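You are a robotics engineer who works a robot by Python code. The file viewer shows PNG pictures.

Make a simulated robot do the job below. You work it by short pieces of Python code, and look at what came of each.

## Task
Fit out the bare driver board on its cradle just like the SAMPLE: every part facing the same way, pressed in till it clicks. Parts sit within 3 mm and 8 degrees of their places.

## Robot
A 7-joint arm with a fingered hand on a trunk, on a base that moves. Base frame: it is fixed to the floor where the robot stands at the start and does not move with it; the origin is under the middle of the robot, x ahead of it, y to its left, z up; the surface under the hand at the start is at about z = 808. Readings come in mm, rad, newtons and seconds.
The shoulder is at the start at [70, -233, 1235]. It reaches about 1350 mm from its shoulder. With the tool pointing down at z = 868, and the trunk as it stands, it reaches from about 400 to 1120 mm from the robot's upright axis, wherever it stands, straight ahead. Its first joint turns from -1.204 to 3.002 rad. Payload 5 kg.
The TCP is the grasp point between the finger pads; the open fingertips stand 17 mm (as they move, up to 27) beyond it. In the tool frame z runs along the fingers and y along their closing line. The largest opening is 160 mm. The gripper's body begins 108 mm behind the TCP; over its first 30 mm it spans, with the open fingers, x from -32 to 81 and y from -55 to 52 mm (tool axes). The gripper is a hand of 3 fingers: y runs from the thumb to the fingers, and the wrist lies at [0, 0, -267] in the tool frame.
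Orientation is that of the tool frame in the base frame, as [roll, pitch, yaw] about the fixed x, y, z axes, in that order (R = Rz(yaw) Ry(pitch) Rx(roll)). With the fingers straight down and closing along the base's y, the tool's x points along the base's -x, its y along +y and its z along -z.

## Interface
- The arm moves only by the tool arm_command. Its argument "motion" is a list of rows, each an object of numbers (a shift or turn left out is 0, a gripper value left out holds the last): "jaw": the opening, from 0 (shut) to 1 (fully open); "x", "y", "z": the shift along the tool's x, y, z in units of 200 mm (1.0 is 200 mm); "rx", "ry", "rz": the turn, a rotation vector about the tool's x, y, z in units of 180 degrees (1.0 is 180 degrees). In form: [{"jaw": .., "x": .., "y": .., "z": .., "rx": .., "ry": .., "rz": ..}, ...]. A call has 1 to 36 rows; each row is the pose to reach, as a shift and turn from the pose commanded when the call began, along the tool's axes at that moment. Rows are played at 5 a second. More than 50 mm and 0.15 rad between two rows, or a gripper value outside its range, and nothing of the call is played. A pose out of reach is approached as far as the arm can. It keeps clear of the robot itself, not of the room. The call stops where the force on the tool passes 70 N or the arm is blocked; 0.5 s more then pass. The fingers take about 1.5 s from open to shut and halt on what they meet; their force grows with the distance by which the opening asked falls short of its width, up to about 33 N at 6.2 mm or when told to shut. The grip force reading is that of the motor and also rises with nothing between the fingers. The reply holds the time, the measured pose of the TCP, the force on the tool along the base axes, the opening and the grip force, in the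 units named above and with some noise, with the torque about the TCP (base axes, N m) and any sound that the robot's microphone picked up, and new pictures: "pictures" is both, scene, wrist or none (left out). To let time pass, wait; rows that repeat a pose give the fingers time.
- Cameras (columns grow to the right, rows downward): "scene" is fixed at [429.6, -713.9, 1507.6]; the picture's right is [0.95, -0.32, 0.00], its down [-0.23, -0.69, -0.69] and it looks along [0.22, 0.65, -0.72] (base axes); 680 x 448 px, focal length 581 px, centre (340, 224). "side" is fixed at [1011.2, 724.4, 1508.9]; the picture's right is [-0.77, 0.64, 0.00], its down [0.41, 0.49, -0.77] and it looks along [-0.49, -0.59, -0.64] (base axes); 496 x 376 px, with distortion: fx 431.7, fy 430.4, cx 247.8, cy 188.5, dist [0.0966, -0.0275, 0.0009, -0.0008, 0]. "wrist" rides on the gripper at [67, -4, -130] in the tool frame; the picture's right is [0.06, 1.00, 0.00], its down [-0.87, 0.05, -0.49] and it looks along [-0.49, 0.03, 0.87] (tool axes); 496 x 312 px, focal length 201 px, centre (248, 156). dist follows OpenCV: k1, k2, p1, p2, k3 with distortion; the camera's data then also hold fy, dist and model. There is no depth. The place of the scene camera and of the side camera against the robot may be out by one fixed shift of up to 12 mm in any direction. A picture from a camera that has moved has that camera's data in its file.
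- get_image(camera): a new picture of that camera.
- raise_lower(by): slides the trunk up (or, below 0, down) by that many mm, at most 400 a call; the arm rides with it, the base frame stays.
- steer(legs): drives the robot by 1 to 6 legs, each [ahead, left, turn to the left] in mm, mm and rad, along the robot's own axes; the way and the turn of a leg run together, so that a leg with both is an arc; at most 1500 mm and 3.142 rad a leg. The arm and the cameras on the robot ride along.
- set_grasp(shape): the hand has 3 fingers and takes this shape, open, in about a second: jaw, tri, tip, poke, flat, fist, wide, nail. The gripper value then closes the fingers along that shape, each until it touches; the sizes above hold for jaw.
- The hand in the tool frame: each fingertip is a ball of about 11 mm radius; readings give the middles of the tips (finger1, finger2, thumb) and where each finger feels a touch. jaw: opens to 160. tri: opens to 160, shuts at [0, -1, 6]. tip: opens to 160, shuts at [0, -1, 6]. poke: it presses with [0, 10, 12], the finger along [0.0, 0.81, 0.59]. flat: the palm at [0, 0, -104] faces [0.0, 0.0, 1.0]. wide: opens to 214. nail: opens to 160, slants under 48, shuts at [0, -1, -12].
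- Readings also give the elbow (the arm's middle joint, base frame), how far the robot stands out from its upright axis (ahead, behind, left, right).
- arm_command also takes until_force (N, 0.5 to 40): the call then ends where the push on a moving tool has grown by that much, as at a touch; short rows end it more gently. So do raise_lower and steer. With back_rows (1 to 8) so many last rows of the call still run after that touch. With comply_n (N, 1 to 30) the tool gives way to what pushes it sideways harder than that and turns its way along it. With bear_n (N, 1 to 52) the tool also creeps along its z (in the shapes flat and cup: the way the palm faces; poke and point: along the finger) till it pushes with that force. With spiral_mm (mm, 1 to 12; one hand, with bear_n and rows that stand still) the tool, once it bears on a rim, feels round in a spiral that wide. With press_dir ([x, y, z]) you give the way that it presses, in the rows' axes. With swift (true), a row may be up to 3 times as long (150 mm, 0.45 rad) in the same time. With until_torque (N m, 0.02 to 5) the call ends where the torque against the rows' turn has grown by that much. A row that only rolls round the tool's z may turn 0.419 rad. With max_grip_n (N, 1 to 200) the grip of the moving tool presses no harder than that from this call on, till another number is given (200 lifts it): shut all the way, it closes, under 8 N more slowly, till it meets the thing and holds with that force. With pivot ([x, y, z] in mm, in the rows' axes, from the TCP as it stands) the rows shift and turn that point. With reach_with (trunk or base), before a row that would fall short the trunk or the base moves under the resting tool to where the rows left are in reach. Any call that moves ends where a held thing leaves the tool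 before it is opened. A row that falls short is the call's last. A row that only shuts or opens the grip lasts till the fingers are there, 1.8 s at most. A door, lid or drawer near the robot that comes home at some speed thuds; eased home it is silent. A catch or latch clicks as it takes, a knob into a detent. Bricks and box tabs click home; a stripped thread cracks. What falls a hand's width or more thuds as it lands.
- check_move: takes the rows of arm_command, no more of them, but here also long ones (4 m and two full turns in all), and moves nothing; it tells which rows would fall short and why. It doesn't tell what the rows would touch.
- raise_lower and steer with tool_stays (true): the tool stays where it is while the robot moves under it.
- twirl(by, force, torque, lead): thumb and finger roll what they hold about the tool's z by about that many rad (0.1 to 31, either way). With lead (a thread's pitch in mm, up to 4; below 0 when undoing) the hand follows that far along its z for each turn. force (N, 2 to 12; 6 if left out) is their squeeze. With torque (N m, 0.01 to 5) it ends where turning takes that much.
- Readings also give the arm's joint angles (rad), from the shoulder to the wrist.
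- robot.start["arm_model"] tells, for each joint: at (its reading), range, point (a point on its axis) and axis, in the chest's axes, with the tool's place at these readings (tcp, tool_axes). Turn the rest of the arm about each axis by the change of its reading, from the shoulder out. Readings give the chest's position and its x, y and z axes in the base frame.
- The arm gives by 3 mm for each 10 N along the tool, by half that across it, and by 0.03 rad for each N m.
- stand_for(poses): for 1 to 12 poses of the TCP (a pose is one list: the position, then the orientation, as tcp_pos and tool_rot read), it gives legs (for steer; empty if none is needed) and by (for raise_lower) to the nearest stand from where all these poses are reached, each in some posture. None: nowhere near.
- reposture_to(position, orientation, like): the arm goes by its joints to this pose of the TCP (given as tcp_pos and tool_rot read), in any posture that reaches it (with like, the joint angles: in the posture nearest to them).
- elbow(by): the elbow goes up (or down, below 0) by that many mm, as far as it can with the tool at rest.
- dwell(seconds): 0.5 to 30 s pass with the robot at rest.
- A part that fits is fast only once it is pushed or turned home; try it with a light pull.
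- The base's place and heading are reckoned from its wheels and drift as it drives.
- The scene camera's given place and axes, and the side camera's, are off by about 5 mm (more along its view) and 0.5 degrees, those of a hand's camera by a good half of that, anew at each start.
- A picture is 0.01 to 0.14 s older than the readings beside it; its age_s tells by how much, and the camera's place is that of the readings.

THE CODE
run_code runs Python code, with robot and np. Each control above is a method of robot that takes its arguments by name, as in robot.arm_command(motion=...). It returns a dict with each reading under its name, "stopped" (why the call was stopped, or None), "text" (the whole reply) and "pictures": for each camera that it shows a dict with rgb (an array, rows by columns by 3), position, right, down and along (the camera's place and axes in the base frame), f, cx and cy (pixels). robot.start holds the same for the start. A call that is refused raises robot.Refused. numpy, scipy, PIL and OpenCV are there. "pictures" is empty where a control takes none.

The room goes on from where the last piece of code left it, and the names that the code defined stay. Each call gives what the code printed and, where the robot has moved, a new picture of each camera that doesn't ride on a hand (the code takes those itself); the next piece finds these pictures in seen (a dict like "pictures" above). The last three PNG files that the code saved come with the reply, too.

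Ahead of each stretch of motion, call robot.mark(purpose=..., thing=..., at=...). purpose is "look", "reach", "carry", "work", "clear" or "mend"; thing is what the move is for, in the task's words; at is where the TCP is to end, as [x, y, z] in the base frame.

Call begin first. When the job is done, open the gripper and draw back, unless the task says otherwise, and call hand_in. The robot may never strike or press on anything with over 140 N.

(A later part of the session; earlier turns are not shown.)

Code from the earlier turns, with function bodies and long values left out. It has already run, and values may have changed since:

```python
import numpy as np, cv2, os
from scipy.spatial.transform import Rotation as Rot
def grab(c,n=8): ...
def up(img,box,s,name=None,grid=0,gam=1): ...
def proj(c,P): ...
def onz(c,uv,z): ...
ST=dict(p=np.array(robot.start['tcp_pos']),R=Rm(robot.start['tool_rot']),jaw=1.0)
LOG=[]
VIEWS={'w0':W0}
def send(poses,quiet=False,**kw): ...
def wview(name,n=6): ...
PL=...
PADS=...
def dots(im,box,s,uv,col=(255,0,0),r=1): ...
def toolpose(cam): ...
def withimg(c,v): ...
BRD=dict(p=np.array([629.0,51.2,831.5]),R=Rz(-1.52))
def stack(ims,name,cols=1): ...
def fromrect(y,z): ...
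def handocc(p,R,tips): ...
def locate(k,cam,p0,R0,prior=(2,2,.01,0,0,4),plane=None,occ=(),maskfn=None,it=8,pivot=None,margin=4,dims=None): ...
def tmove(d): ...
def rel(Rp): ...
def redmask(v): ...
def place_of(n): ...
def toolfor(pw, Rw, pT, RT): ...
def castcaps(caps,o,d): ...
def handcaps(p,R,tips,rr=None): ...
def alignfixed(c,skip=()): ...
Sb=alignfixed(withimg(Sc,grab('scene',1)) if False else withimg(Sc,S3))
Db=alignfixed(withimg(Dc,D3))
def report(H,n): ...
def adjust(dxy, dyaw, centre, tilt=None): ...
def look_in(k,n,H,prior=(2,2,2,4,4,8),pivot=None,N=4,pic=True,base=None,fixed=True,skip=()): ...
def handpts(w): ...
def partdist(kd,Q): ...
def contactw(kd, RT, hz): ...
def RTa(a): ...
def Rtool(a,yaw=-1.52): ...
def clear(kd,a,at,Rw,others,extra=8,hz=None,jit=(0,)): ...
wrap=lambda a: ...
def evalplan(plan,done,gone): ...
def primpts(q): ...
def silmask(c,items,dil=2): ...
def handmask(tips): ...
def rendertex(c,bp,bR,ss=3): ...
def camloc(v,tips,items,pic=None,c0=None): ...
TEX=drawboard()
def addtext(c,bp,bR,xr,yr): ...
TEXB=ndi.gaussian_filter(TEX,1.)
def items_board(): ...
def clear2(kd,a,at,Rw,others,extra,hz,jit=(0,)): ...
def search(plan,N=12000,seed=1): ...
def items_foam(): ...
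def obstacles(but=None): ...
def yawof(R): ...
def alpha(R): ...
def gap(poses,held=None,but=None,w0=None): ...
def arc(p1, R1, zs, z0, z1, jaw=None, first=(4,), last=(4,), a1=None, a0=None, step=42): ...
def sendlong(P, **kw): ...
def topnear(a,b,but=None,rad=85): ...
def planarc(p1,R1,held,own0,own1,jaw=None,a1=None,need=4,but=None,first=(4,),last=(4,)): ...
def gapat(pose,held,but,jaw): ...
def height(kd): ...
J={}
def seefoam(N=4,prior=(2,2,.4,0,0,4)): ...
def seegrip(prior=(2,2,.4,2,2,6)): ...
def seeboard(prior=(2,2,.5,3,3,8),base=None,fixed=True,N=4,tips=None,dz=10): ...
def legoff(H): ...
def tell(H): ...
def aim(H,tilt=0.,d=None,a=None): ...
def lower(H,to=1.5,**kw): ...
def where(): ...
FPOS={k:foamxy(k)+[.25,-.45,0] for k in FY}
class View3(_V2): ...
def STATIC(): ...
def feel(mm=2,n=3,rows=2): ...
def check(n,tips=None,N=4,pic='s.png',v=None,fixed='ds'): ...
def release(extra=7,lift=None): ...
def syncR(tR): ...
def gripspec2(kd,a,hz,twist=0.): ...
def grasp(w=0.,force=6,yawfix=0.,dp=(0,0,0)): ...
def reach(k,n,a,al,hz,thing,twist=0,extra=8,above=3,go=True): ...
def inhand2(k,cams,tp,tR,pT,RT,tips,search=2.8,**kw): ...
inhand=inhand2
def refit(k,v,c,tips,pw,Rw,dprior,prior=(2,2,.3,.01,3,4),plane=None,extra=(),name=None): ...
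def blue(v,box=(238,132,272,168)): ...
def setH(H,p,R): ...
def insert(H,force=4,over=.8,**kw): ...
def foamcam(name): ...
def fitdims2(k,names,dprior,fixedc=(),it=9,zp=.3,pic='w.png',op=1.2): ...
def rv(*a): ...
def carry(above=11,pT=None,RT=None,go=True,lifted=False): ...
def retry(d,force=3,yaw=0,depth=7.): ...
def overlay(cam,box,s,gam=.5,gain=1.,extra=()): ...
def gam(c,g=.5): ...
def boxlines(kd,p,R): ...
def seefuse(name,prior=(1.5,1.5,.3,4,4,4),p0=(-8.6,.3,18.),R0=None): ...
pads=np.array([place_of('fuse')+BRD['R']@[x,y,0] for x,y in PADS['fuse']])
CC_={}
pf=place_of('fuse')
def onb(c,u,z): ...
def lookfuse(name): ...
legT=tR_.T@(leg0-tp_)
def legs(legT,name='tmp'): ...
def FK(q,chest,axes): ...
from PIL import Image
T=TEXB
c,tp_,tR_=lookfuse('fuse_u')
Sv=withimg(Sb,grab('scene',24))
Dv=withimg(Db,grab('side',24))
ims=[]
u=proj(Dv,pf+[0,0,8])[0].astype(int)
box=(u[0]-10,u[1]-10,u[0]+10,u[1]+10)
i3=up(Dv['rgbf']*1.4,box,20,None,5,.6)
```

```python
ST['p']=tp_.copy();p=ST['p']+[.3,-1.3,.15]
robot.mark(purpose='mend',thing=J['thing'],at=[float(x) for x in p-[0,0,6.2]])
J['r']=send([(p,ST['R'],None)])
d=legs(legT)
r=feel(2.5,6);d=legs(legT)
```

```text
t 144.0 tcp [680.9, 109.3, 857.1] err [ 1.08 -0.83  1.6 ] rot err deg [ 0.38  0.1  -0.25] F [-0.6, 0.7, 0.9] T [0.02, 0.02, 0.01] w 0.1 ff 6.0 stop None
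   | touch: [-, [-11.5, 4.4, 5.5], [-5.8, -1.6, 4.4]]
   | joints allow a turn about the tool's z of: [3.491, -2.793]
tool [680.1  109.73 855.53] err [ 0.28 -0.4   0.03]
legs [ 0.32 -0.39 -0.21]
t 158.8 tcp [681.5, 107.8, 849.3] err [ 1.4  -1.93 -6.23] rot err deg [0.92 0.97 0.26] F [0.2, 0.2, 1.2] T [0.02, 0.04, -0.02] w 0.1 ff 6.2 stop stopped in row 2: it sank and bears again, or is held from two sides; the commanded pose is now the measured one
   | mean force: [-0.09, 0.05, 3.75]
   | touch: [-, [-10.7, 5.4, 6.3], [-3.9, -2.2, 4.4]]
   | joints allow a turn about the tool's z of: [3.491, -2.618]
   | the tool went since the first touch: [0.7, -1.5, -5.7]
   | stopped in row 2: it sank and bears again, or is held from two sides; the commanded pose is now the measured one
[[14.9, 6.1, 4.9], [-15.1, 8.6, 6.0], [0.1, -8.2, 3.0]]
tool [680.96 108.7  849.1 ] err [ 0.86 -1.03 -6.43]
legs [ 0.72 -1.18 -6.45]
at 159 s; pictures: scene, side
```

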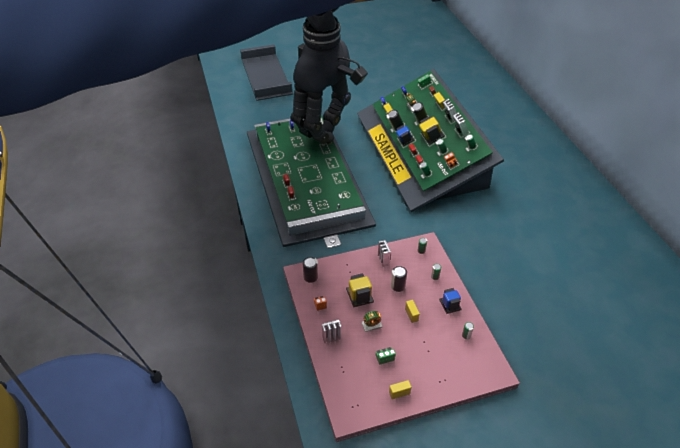

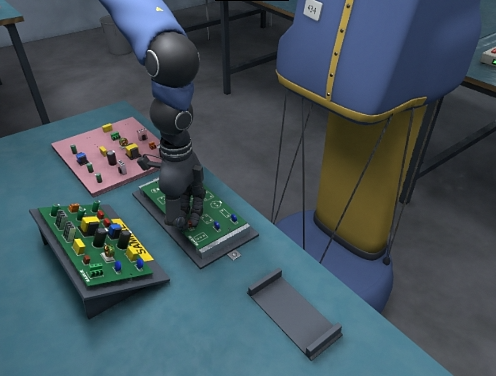

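```python
print(r['text'])
c,tp_,tR_=lookfuse('fuse_t');syncR(tR_);ST['p']=tp_.copy()
Dv=withimg(Db,grab('side',24));ims=[]
box=(225,120,285,180);im=up(c['rgbf']*2,box,11,None,5,.6);ims.append(im.copy());dots(im,box,11,proj(c,boxlines('fuse',pf,BRD['R'])),(0,255,255),1);ims.append(im)
u=proj(Dv,pf+[0,0,8])[0].astype(int);box=(u[0]-11,u[1]-11,u[0]+11,u[1]+11);i3=up(Dv['rgbf']*1.4,box,30,None,5,.6);ims.append(i3.copy());dots(i3,box,30,proj(Dv,boxlines('fuse',pf,BRD['R'])),(0,255,255),1);ims.append(i3)
stack(ims,'s.png',2)
```

```text
time_s: 158.8
tcp_pos: [681.5, 107.8, 849.3]
tool_rot: [-3.128, 0.004, -1.018]
ft_force: [0.2, 0.2, 1.2]
mean force: [-0.09, 0.05, 3.75]
wrist_torque: [0.02, 0.04, -0.02]
grip_width: 0.1
finger_force: 6.2
shape: tip
fingertips: [[14.9, 6.1, 4.9], [-15.1, 8.6, 6.0], [0.1, -8.2, 3.0]]
touch: [-, [-10.7, 5.4, 6.3], [-3.9, -2.2, 4.4]]
joint angles: [1.827, 0.164, -1.951, 1.805, -1.176, 0.155, -0.497]
elbow: [617.7, -292.0, 1365.0]
joints allow a turn about the tool's z of: [3.491, -2.618]
the tool went since the first touch: [0.7, -1.5, -5.7]
trunk travel left (down, up): [-625.0, 315.0]
robot x, y, heading: [0.3, 0.4, -0.002]
stands out: [746.0, 280.0, 280.0, 373.0]
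chest position: [5.8, -1.7, 1235.5]
chest axes: [[1.0, 0.0001, -0.0049], [-0.0001, 1.0, 0.0017], [0.0049, -0.0017, 1.0]]
stopped in row 2: it sank and bears again, or is held from two sides; the commanded pose is now the measured one
[680.96 108.7  849.11] [-0.  0.  0.]
[[17 16 16 22 29 33 36 38 40 42 39 38 41 43]
 [18 17 16 16 19 26 32 35 38 41 40 36 39 42]
 [20 19 18 16 14  9 14 24 30 37 40 36 37 41]
 [22 21 20 18 17  8  2  5  8 18 31 34 34 39]
 [23 22 22 21 20 13  2  1  2  3  8 10 17 31]
 [24 24 24 23 21 17  6  2  3  3  2  2  3  8]
 [25 25 25 24 22 21 17  7  3  3  2  3  3  2]
 [26 26 26 25 24 20 11 17 11  6  2  3  3  4]
 [27 27 27 26 25 21  6  5 11 16  8  2  3  4]
 [29 30 28 28 25 21 11  3  3 12 20  6  3  4]
 [30 30 28 28 26 21 17 12  6 16 18  4  2  3]
 [30 30 28 28 25 19 17 14  6  8  8  2  2  4]
 [30 30 30 28 23 17 16 11  5  5  6  6  7  8]
 [30 30 28 22 13 16 17 13  4  4  4  5  6  7]
 [30 28 30 37 18 13 17 17  6  4  5  5  6  7]
 [29 30 56 80 48 16 16 17  9  5  6  6  7  7]]
turn off [0.78 1.08 0.55]
at 159 s; pictures: t.png, s.png
```

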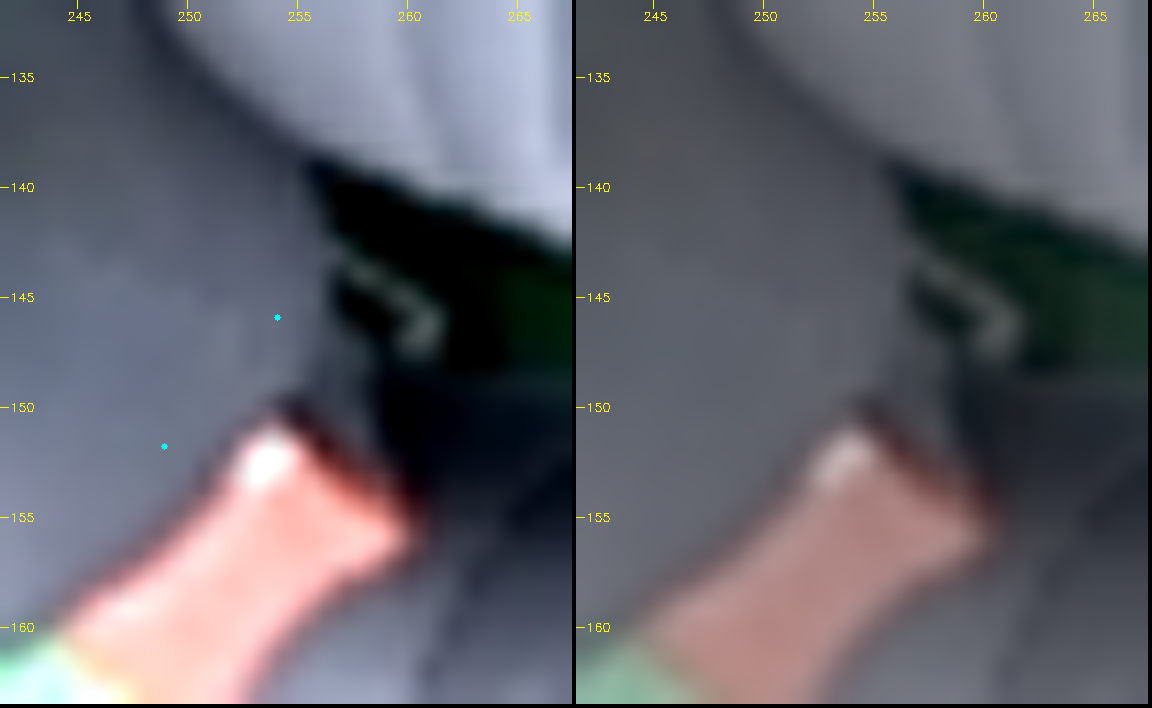

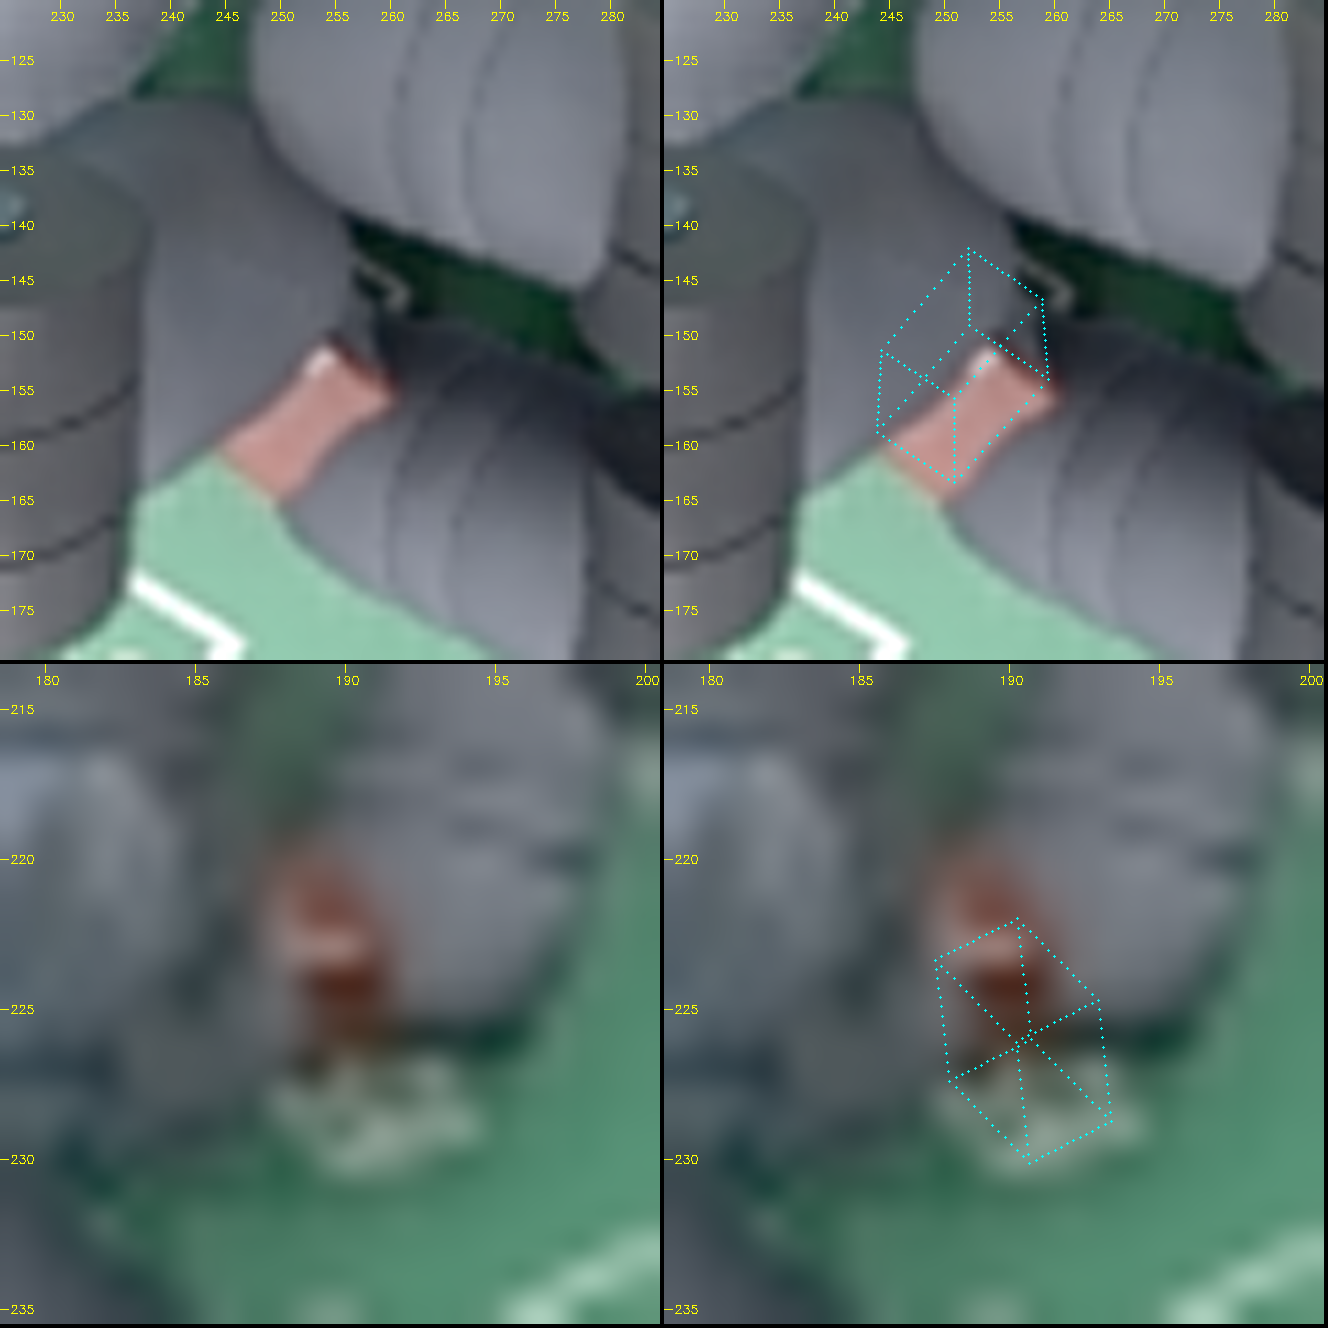

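```python
best=[]
tips_=J['r']['fingertips']
for ty in (-10,0,10):
  for tx in (-10,0,10):
    R0_=tR_.T@BRD['R']@rv(tx,ty,-8);top=tR_.T@(np.ravel(onz(c,(252,157.8),831.5+19.2))-tp_);p0_=top-R0_@[0,0,12.9]
    A=inhand('fuse',[gam(c),gam(Dv)],tp_,tR_,p0_,R0_,tips_,prior=(1.5,1.5,1,8,8,8),pivot=(0,0,12),plane=(BRD['p'],BRD['R']),search=0,margin=2,tprior=.7);A.update(tp=tp_,tR=tR_)
    print(tx,ty,round(A['e'],2),legoff(A),BRD['R'].T@(A['pw']+A['Rw']@[0,0,12.9]-pf));best.append((A['e'],A))
best.sort(key=lambda x:x[0]);A=best[0][1];ims=[]
box=(235,135,270,170);im=up(c['rgbf']*2,box,19,None,5,.6);dots(im,box,19,proj(c,boxlines('fuse',A['pw'],A['Rw'])),(0,255,255),1);ims.append(im)
u=proj(Dv,pf+[0,0,8])[0].astype(int);box=(u[0]-11,u[1]-11,u[0]+11,u[1]+11);i3=up(Dv['rgbf']*1.4,box,30,None,5,.6);dots(i3,box,30,proj(Dv,boxlines('fuse',A['pw'],A['Rw'])),(0,255,255),1);ims.append(i3)
stack(ims,'s.png',2)
```

```text
-10 -10 3.72 (array([ 5.45, -2.81,  0.73]), array([ -2.2 , -15.27,  -6.99])) [ 0.4  -1.76 19.43]
0 -10 3.81 (array([ 5.64, -2.29,  0.5 ]), array([ -1.01, -15.96,  -6.53])) [ 0.33 -1.65 19.15]
10 -10 3.83 (array([ 5.29, -1.69,  0.38]), array([  1.32, -13.89,  -6.51])) [ 0.61 -1.87 19.21]
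-10 0 3.65 (array([ 5.33, -2.16,  0.5 ]), array([ -0.46, -14.78,  -5.83])) [ 0.4  -1.76 19.25]
0 0 3.69 (array([ 4.63, -2.14,  0.28]), array([ -0.72, -12.36,  -5.58])) [ 0.5  -1.7  19.23]
10 0 3.73 (array([ 4.26, -1.63,  0.02]), array([  1.84, -10.56,  -8.07])) [ 0.68 -1.99 19.08]
-10 10 3.74 (array([ 3. , -2. , -0.3]), array([ 0.51, -6.63, -6.11])) [ 0.75 -2.06 18.97]
0 10 3.74 (array([ 1.61, -1.69, -0.57]), array([ 0.76, -2.81, -7.96])) [ 0.65 -1.88 18.8 ]
10 10 3.72 (array([ 4.21, -1.73,  0.38]), array([ 0.98, -8.37, -5.92])) [ 1.37 -1.91 19.57]
at 159 s; pictures: s.png
```

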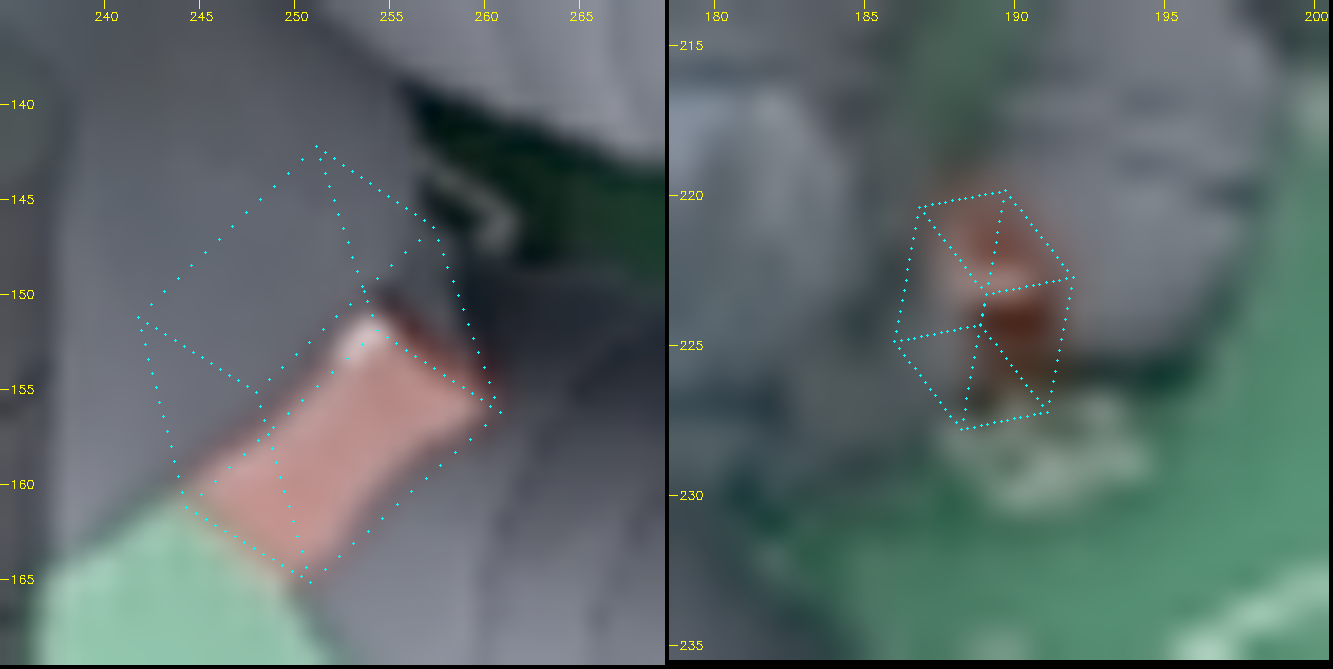

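```python
p0=ST['p'].copy();robot.mark(purpose='mend',thing=J['thing'],at=[float(x) for x in p0+[1.5,0,4.]])
J['r']=send([(p0+[0,0,.7],ST['R'],5.5/160),(p0+[.3,0,1.3],ST['R'],None),(p0+[.7,0,2.2],ST['R'],None),(p0+[1.1,0,3.1],ST['R'],None),(p0+[1.5,0,4.],ST['R'],None)]);print(J['r']['fingertips'])
def fitfuse(name,tilts=((0,0),(0,-8),(0,8)),yaw=0,ztop=19.2,utop=None,side=True):
    vv=wview(name,12);tips_=J['r']['fingertips'];c,msg=camloc(vv,tips_,items_board()+[('fuse',place_of('fuse')+[0,0,9],BRD['R'])]);tp,tR=toolpose(c);print(tp,tp-ST['p']);ST['p']=tp.copy();CC_[name]=c
    Dv=withimg(Db,grab('side',16));ims=[]
    box=(230,128,275,173);im=up(c['rgbf']*2.2,box,15,None,5,.6);dots(im,box,15,proj(c,pads),(0,255,255),3);ims.append(im)
    u=proj(Dv,pf+[0,0,8])[0].astype(int);box=(u[0]-11,u[1]-11,u[0]+11,u[1]+11);i3=up(Dv['rgbf']*1.4,box,30,None,5,.6);dots(i3,box,30,proj(Dv,pads),(0,255,255),3);ims.append(i3)
    stack(ims,'s.png',2);return c,Dv,tp,tR
c,Dv,tp_,tR_=fitfuse('fuse_s')
```

```text
t 160.7 tcp [682.9, 108.5, 854.4] err [ 0.44 -0.2   1.29] rot err deg [ 0.13 -0.1  -0.29] F [-0.4, -0.2, -0.8] T [0.02, 0.0, 0.03] w 5.1 ff 0.1 stop None
   | joints allow a turn about the tool's z of: [3.491, -2.618]
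[[15.2, 12.8, 5.4], [-15.3, 12.6, 6.7], [0.8, -14.3, 4.6]]
[681.81 108.53 852.84] [-0.64 -0.17 -0.27]
at 161 s; pictures: scene, side, s.png
```

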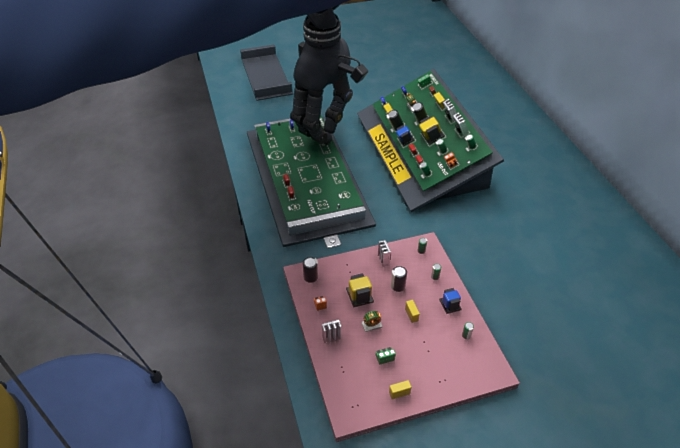

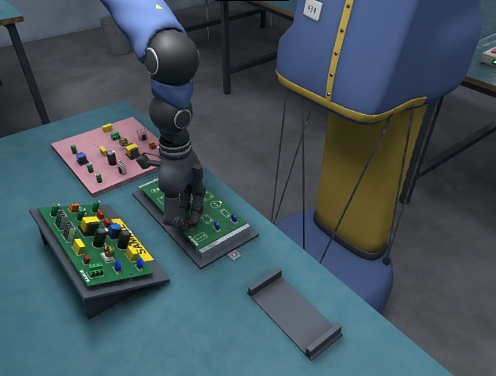

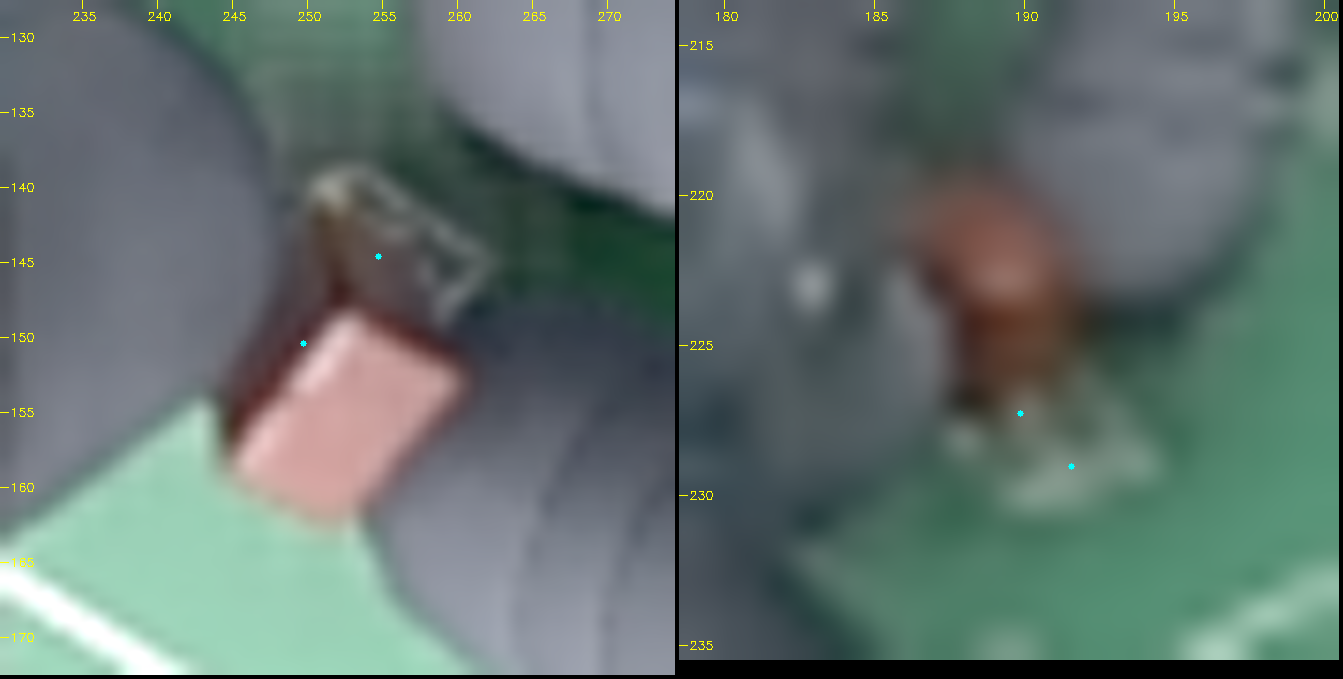

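```python
def fitF(c,Dv,tp_,tR_,utop,yaw=0,tilts=((0,-10),(0,-3)),ztop=19.2,cams=('w','wd')):
    best=[];tips_=J['r']['fingertips']
    for cm in cams:
      for tx,ty in tilts:
        R0_=tR_.T@BRD['R']@rv(tx,ty,yaw);top=tR_.T@(np.ravel(onz(c,utop,831.5+ztop))-tp_);p0_=top-R0_@[0,0,12.9]
        A=inhand('fuse',[gam(c)]+([gam(Dv)] if 'd' in cm else []),tp_,tR_,p0_,R0_,tips_,prior=(1.5,1.5,.4,8,8,8),pivot=(0,0,12),plane=(BRD['p'],BRD['R']),search=0,margin=2,tprior=.7);A.update(tp=tp_,tR=tR_)
        print(cm,tx,ty,round(A['e'],2),legoff(A),'top',BRD['R'].T@(A['pw']+A['Rw']@[0,0,12.9]-pf),'in tool',A['p']);best.append(A)
    return best
Bs=fitF(c,Dv,tp_,tR_,(252.3,155.6),yaw=4);ims=[]
def showF(c,Dv,As,box=(238,133,268,166)):
    ims=[up(c['rgbf']*3,box,18,None,5,.7)]
    for A in As:
        im=up(c['rgbf']*3,box,18,None,5,.7);dots(im,box,18,proj(c,boxlines('fuse',A['pw'],A['Rw'])),(0,255,255),1)
        L=np.array([A['pw']+A['Rw']@[0,y,-z] for y in (-3.5,3.5) for z in np.linspace(0,6.3,10)]);dots(im,box,18,proj(c,L),(255,255,0),1);ims.append(im)
    for A in [None]+As:
        u=proj(Dv,pf+[0,0,8])[0].astype(int);bx=(u[0]-9,u[1]-9,u[0]+9,u[1]+9);i3=up(Dv['rgbf']*1.4,bx,30,None,5,.6)
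        if A:dots(i3,bx,30,proj(Dv,boxlines('fuse',A['pw'],A['Rw'])),(0,255,255),1)
        ims.append(i3)
    stack(ims,'s.png',len(As)+1)
showF(c,Dv,[Bs[0],Bs[2]])
```

```text
w 0 -10 3.42 (array([ 3.55, -1.43,  0.19]), array([ 1.06, -5.41,  3.51])) top [ 1.73 -1.84 19.5 ] in tool [-8.88 -0.52 14.73]
w 0 -3 3.39 (array([ 3.36, -1.37,  0.14]), array([ 1.24, -4.86,  3.06])) top [ 1.73 -1.84 19.46] in tool [-8.98 -0.43 14.78]
wd 0 -10 3.57 (array([ 3.86, -1.93,  0.75]), array([ 0.25, -5.71,  3.78])) top [ 1.93 -2.08 20.05] in tool [-8.39 -0.53 14.17]
wd 0 -3 3.56 (array([ 3.23, -1.67,  0.53]), array([ 0.94, -3.89,  3.2 ])) top [ 1.92 -2.03 19.88] in tool [-8.78 -0.27 14.37]
at 161 s; pictures: s.png
```

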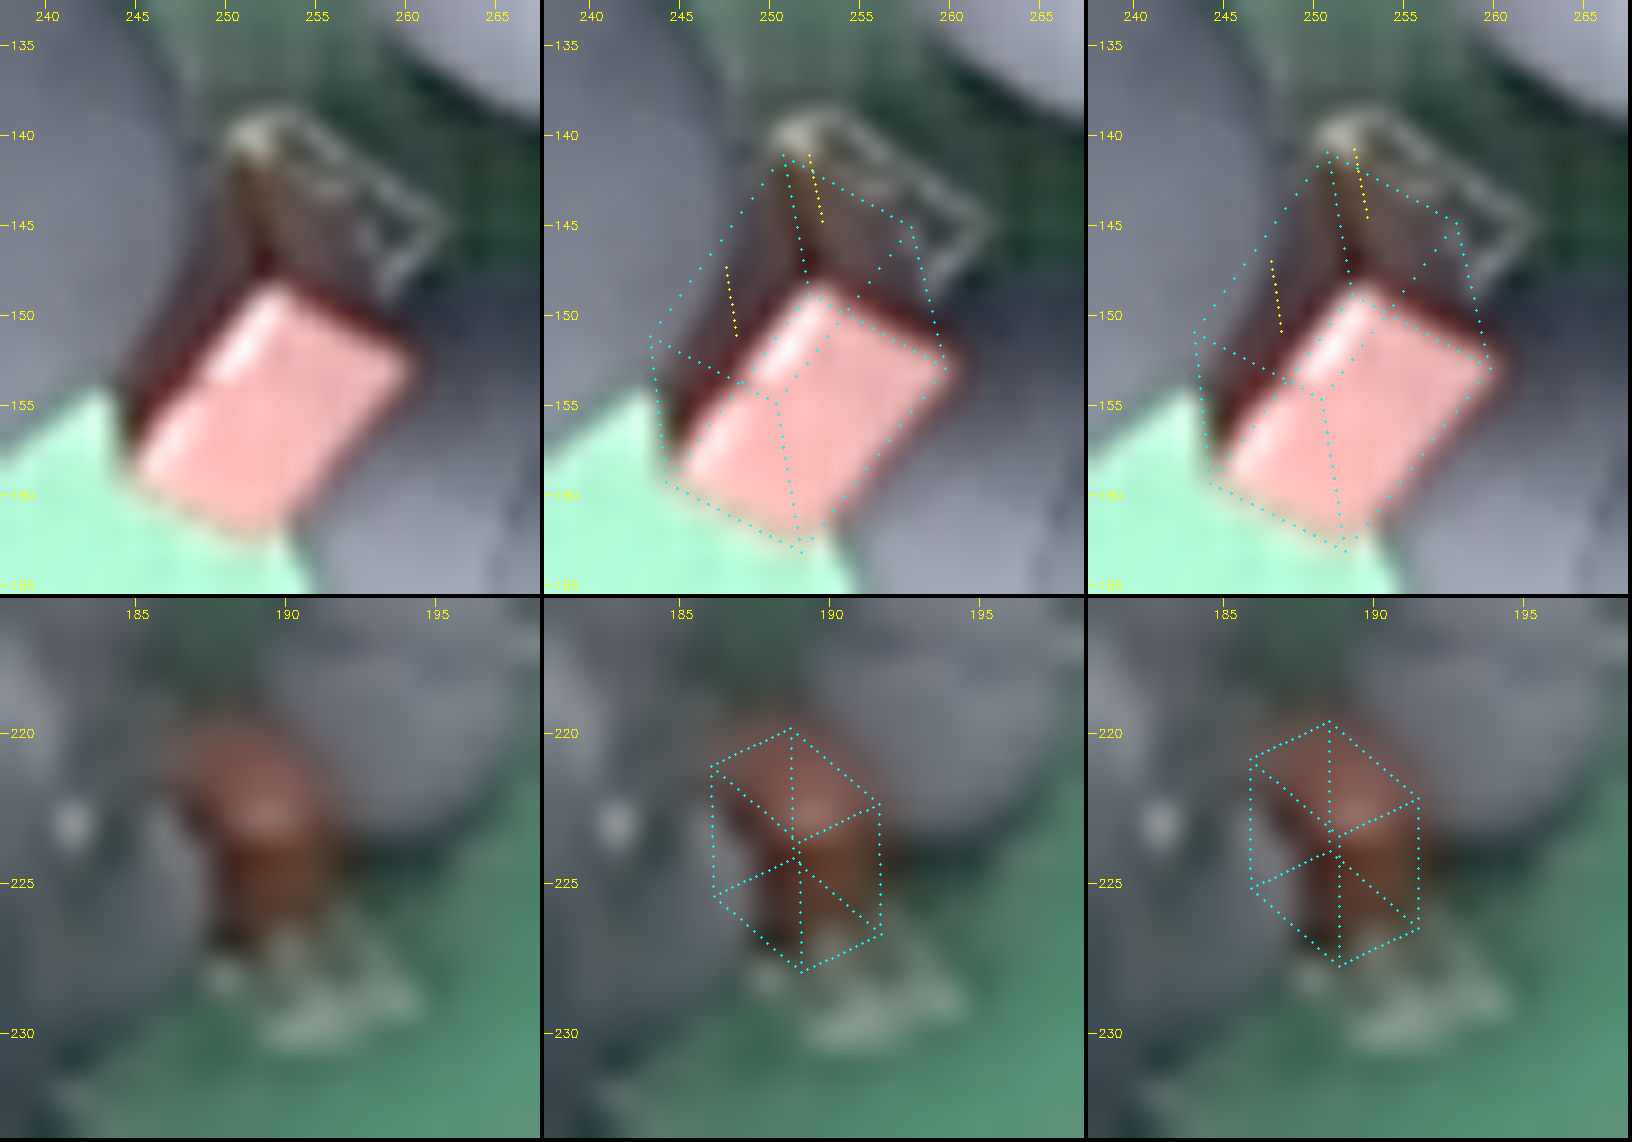

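```python
p0=ST['p']+[.3,.7,.6]
J['r']=send([(p0,ST['R'],None),(p0,ST['R'],0.),(p0,ST['R'],0.)],max_grip_n=6);print(J['r']['fingertips'])
c,Dv,tp_,tR_=fitfuse('fuse_r')
Bs=fitF(c,Dv,tp_,tR_,(252.3,154.6),yaw=0,tilts=((0,-4),(0,0)));showF(c,Dv,[Bs[0],Bs[2]])
```

```text
t 161.9 tcp [683.9, 109.5, 854.7] err [1.79 0.27 1.26] rot err deg [ 0.13 -0.1  -0.29] F [-0.1, -0.5, 0.9] T [0.01, 0.03, 0.03] w 0.0 ff 6.2 stop None
   | mean force: [0.06, -0.11, 0.52]
   | touch: [-, [-10.4, 4.9, 6.3], [-5.9, -3.3, 4.7]]
   | joints allow a turn about the tool's z of: [3.491, -2.618]
[[15.1, 6.9, 4.9], [-14.9, 10.4, 6.9], [-0.1, -9.6, 3.9]]
[682.6  109.35 853.62] [0.49 0.12 0.18]
w 0 -4 3.0 (array([ 3.98, -1.2 ,  0.07]), array([ 2.41, -4.42, -2.53])) top [ 2.47 -1.99 19.4 ] in tool [-8.39  0.09 15.62]
w 0 0 3.04 (array([ 3.27, -1.14, -0.12]), array([ 2.46, -1.31, -5.34])) top [ 2.79 -1.95 19.26] in tool [-8.63  0.37 15.79]
wd 0 -4 3.42 (array([ 3.95, -1.81,  0.34]), array([ 0.91, -3.59, -3.68])) top [ 2.73 -2.08 19.7 ] in tool [-7.98  0.28 15.34]
wd 0 0 3.45 (array([ 2.9 , -1.75,  0.21]), array([ 1.63,  0.49, -5.19])) top [ 3.04 -2.31 19.6 ] in tool [-8.28  0.79 15.45]
at 162 s; pictures: scene, side, s.png
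```

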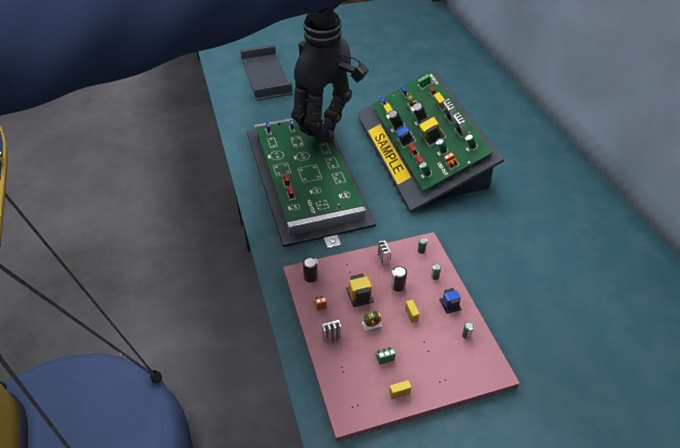

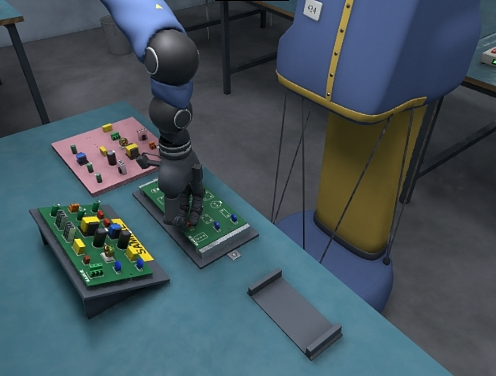

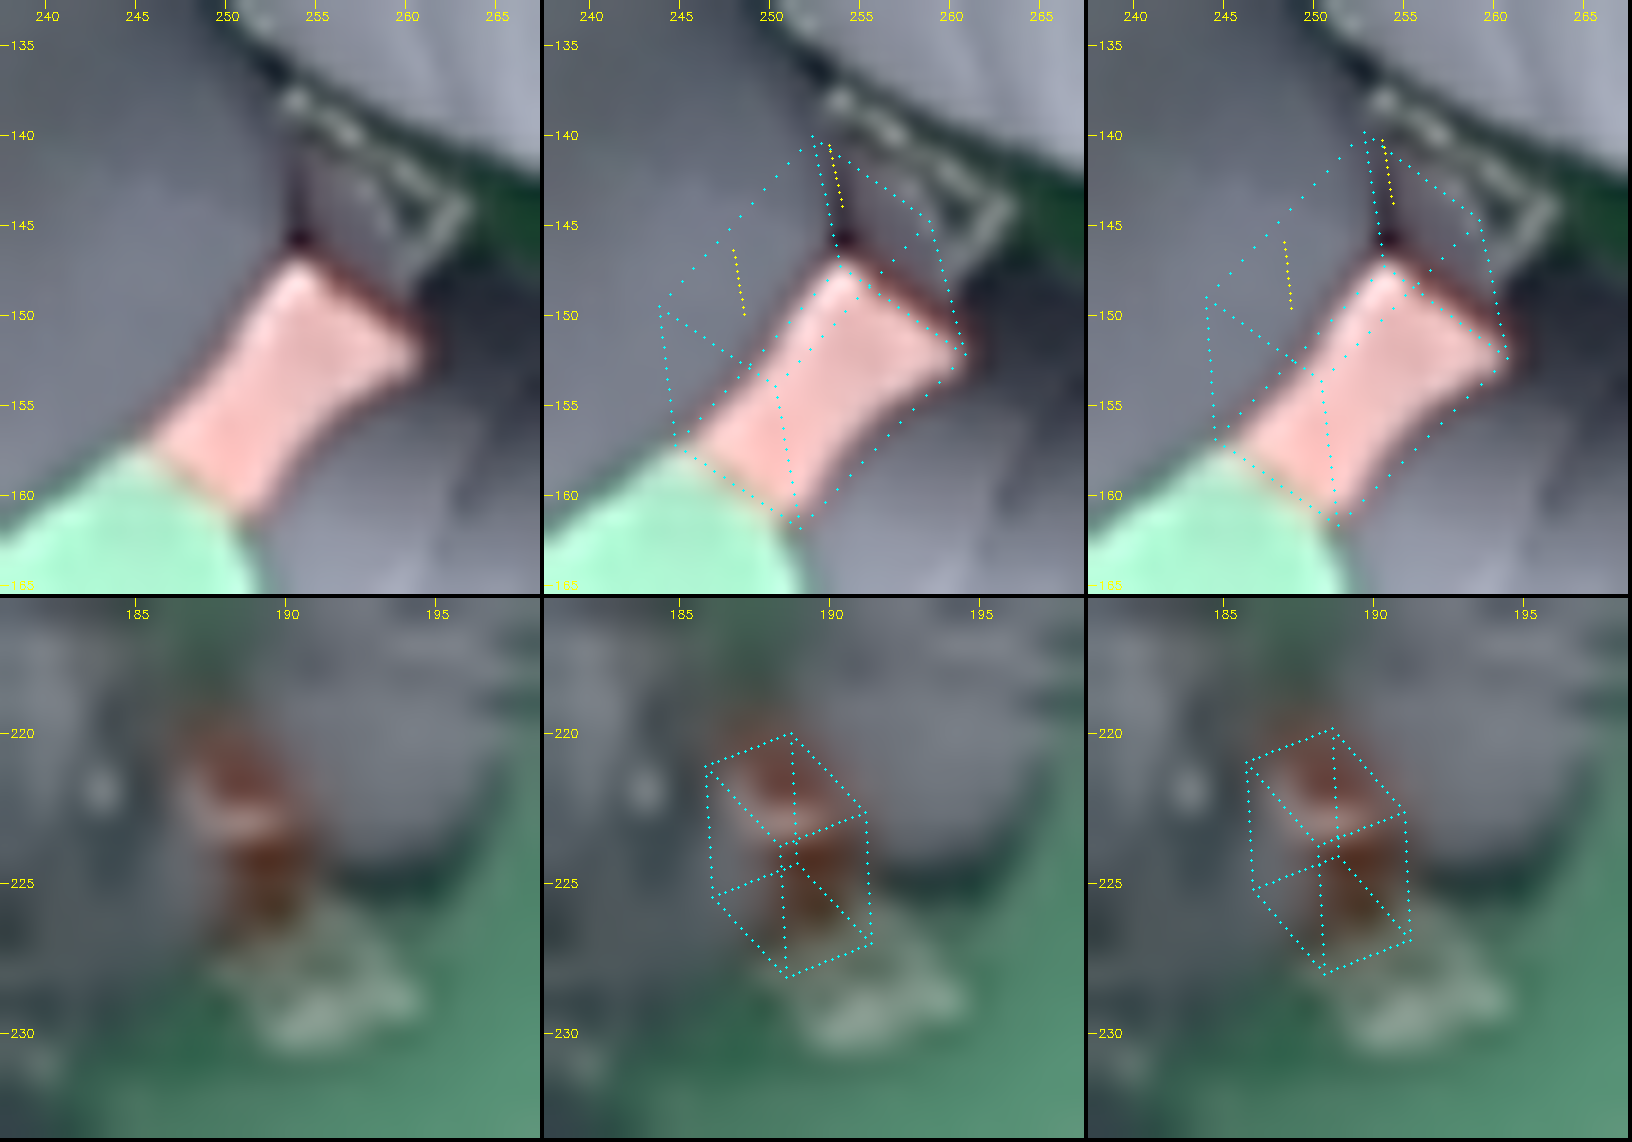

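```python
H=J['H']=Bs[0];leg0=H['pw']+H['Rw']@[0,0,-6.35];legT=tR_.T@(leg0-tp_)
p,R=adjust(np.array([-3.9,1.25]),3.,leg0-tp_,tilt=[-1.8,4.])
robot.mark(purpose='mend',thing=J['thing'],at=[float(x) for x in p])
Rh=Rot.from_rotvec(Rot.from_matrix(R@ST['R'].T).as_rotvec()/2).as_matrix()@ST['R']
J['r']=send([(ST['p']+[0,0,2],ST['R'],None),((ST['p']+p)/2+[0,0,3.],Rh,None),(p+[0,0,3.],R,None),(p+[0,0,1.3],R,None)]);print(J['r']['fingertips'])
c,Dv,tp_,tR_=fitfuse('fuse_q');print('legs',BRD['R'].T@(tp_+tR_@legT-pf))
Bs=fitF(c,Dv,tp_,tR_,(252.6,154.2),yaw=0,tilts=((0,0),),ztop=19.3+(tp_+tR_@legT-pf)[2]);showF(c,Dv,Bs)
```

```text
t 163.0 tcp [681.8, 110.4, 856.2] err [ 1.15 -1.2   1.41] rot err deg [ 0.19 -0.2  -0.16] F [0.5, 0.4, 0.8] T [-0.01, -0.02, 0.06] w 0.0 ff 6.2 stop None
   | touch: [-, [-9.7, 5.3, 5.6], [-6.2, -3.3, 4.3]]
   | joints allow a turn about the tool's z of: [3.665, -2.618]
[[14.8, 6.1, 4.7], [-14.9, 10.4, 6.9], [-0.1, -9.6, 3.9]]
[680.56 111.06 854.55] [-0.09 -0.54 -0.24]
legs [-0.   -0.53  1.27]
w 0 0 3.22 (array([-1.44, -0.96,  0.88]), array([ 0.29,  5.51, -0.34])) top [ 0.42 -1.06 20.19] in tool [-8.51  0.93 15.95]
wd 0 0 3.47 (array([-1.4 , -1.71,  0.97]), array([-1.55,  4.29,  4.09])) top [ 0.03 -1.13 20.31] in tool [-8.16  1.32 15.86]
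at 163 s; pictures: scene, side, s.png
```

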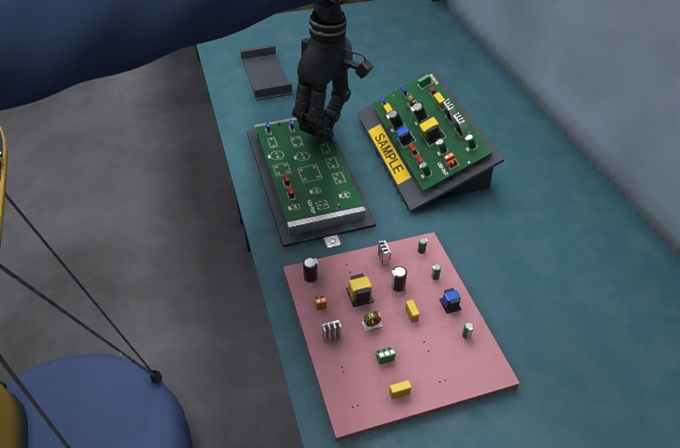

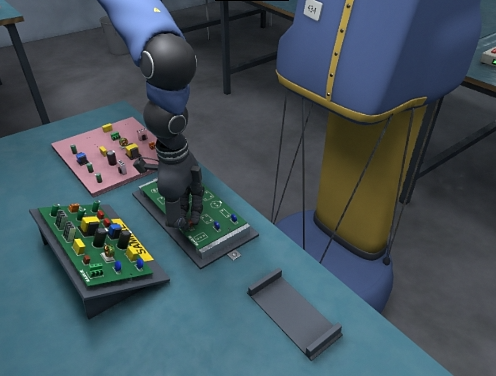

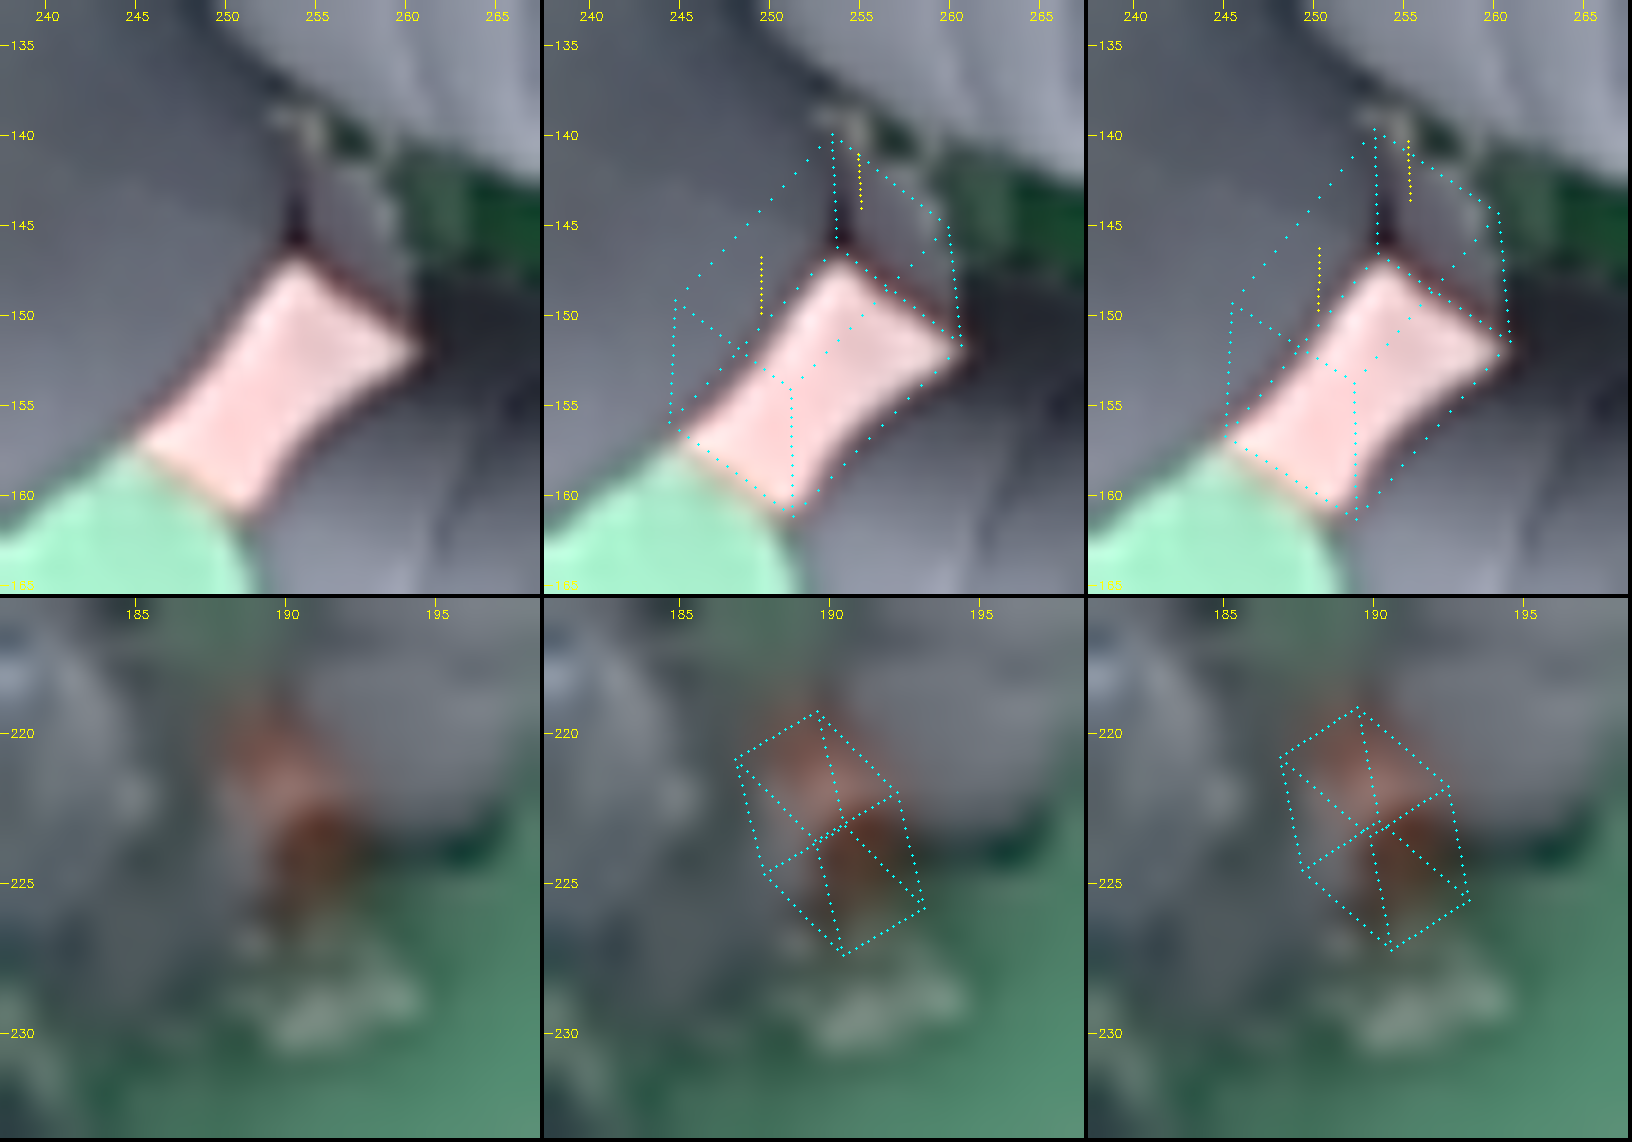

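```python
legT=legT+tR_.T@BRD['R']@[-.85,-.4,0];leg0=tp_+tR_@legT;d=BRD['R'].T@(leg0-pf);print(d)
p,R=adjust(-d[:2],0,leg0-tp_,tilt=[0,-3.]);h=1.1
robot.mark(purpose='work',thing=J['thing'],at=[float(x) for x in p-[0,0,h+3]])
J['r']=send([(p-[0,0,z],R,None) for z in (0,.3,.9,1.6,2.4,3.2,4.)],until_force=2.5);d=legs(legT);MISS=[d]
```

```text
[-0.85 -0.93  1.27]
t 165.1 tcp [681.6, 113.1, 855.0] err [1.31 1.1  4.13] rot err deg [-0.08 -0.31 -0.1 ] F [-0.4, -0.5, 1.0] T [0.01, 0.0, -0.04] w 0.0 ff 6.0 stop stopped in row 7: the force on the tool changed by as much as was asked; the commanded pose now lies on the row's line, as far along as the tool got
   | touch: [-, [-9.7, 4.9, 5.2], [-6.1, -1.7, 4.4]]
   | joints allow a turn about the tool's z of: [3.491, -2.618]
   | stopped in row 7: the force on the tool changed by as much as was asked; the commanded pose now lies on the row's line, as far along as the tool got
tool [681.   112.67 852.83] err [0.71 0.67 1.96]
legs [ 0.7   0.59 -0.8 ]
at 165 s; pictures: scene, side
```

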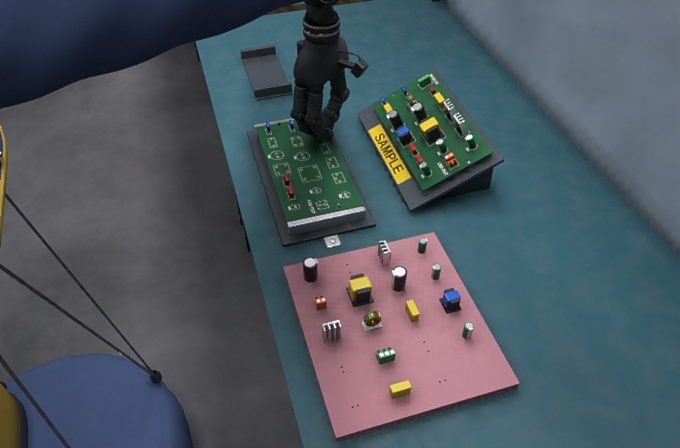

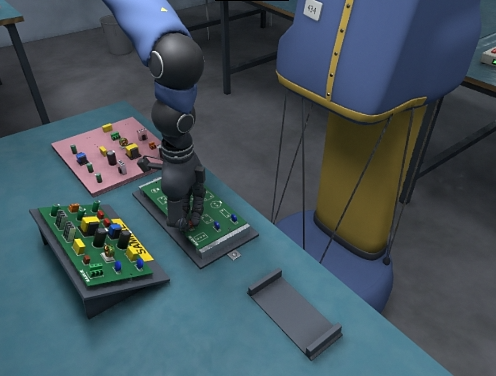

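```python
c,Dv,tp_,tR_=fitfuse('fuse_p')
Bs=fitF(c,Dv,tp_,tR_,(252.6,154.2),yaw=0,tilts=((0,0),),ztop=19.1);showF(c,Dv,Bs);print(proj(c,pads))
```

```text
[681.   112.67 852.83] [ 0. -0. -0.]
w 0 0 3.12 (array([-0.1 ,  0.18, -0.45]), array([-0.75,  2.05,  3.08])) top [ 0.59  0.45 18.94] in tool [-8.44  1.34 15.18]
wd 0 0 3.43 (array([-0.03, -0.2 , -0.09]), array([-1.46,  2.34,  4.02])) top [ 0.74  0.32 19.29] in tool [-8.14  1.45 14.83]
[[255.58 141.18]
 [250.18 146.97]]
at 165 s; pictures: s.png
```

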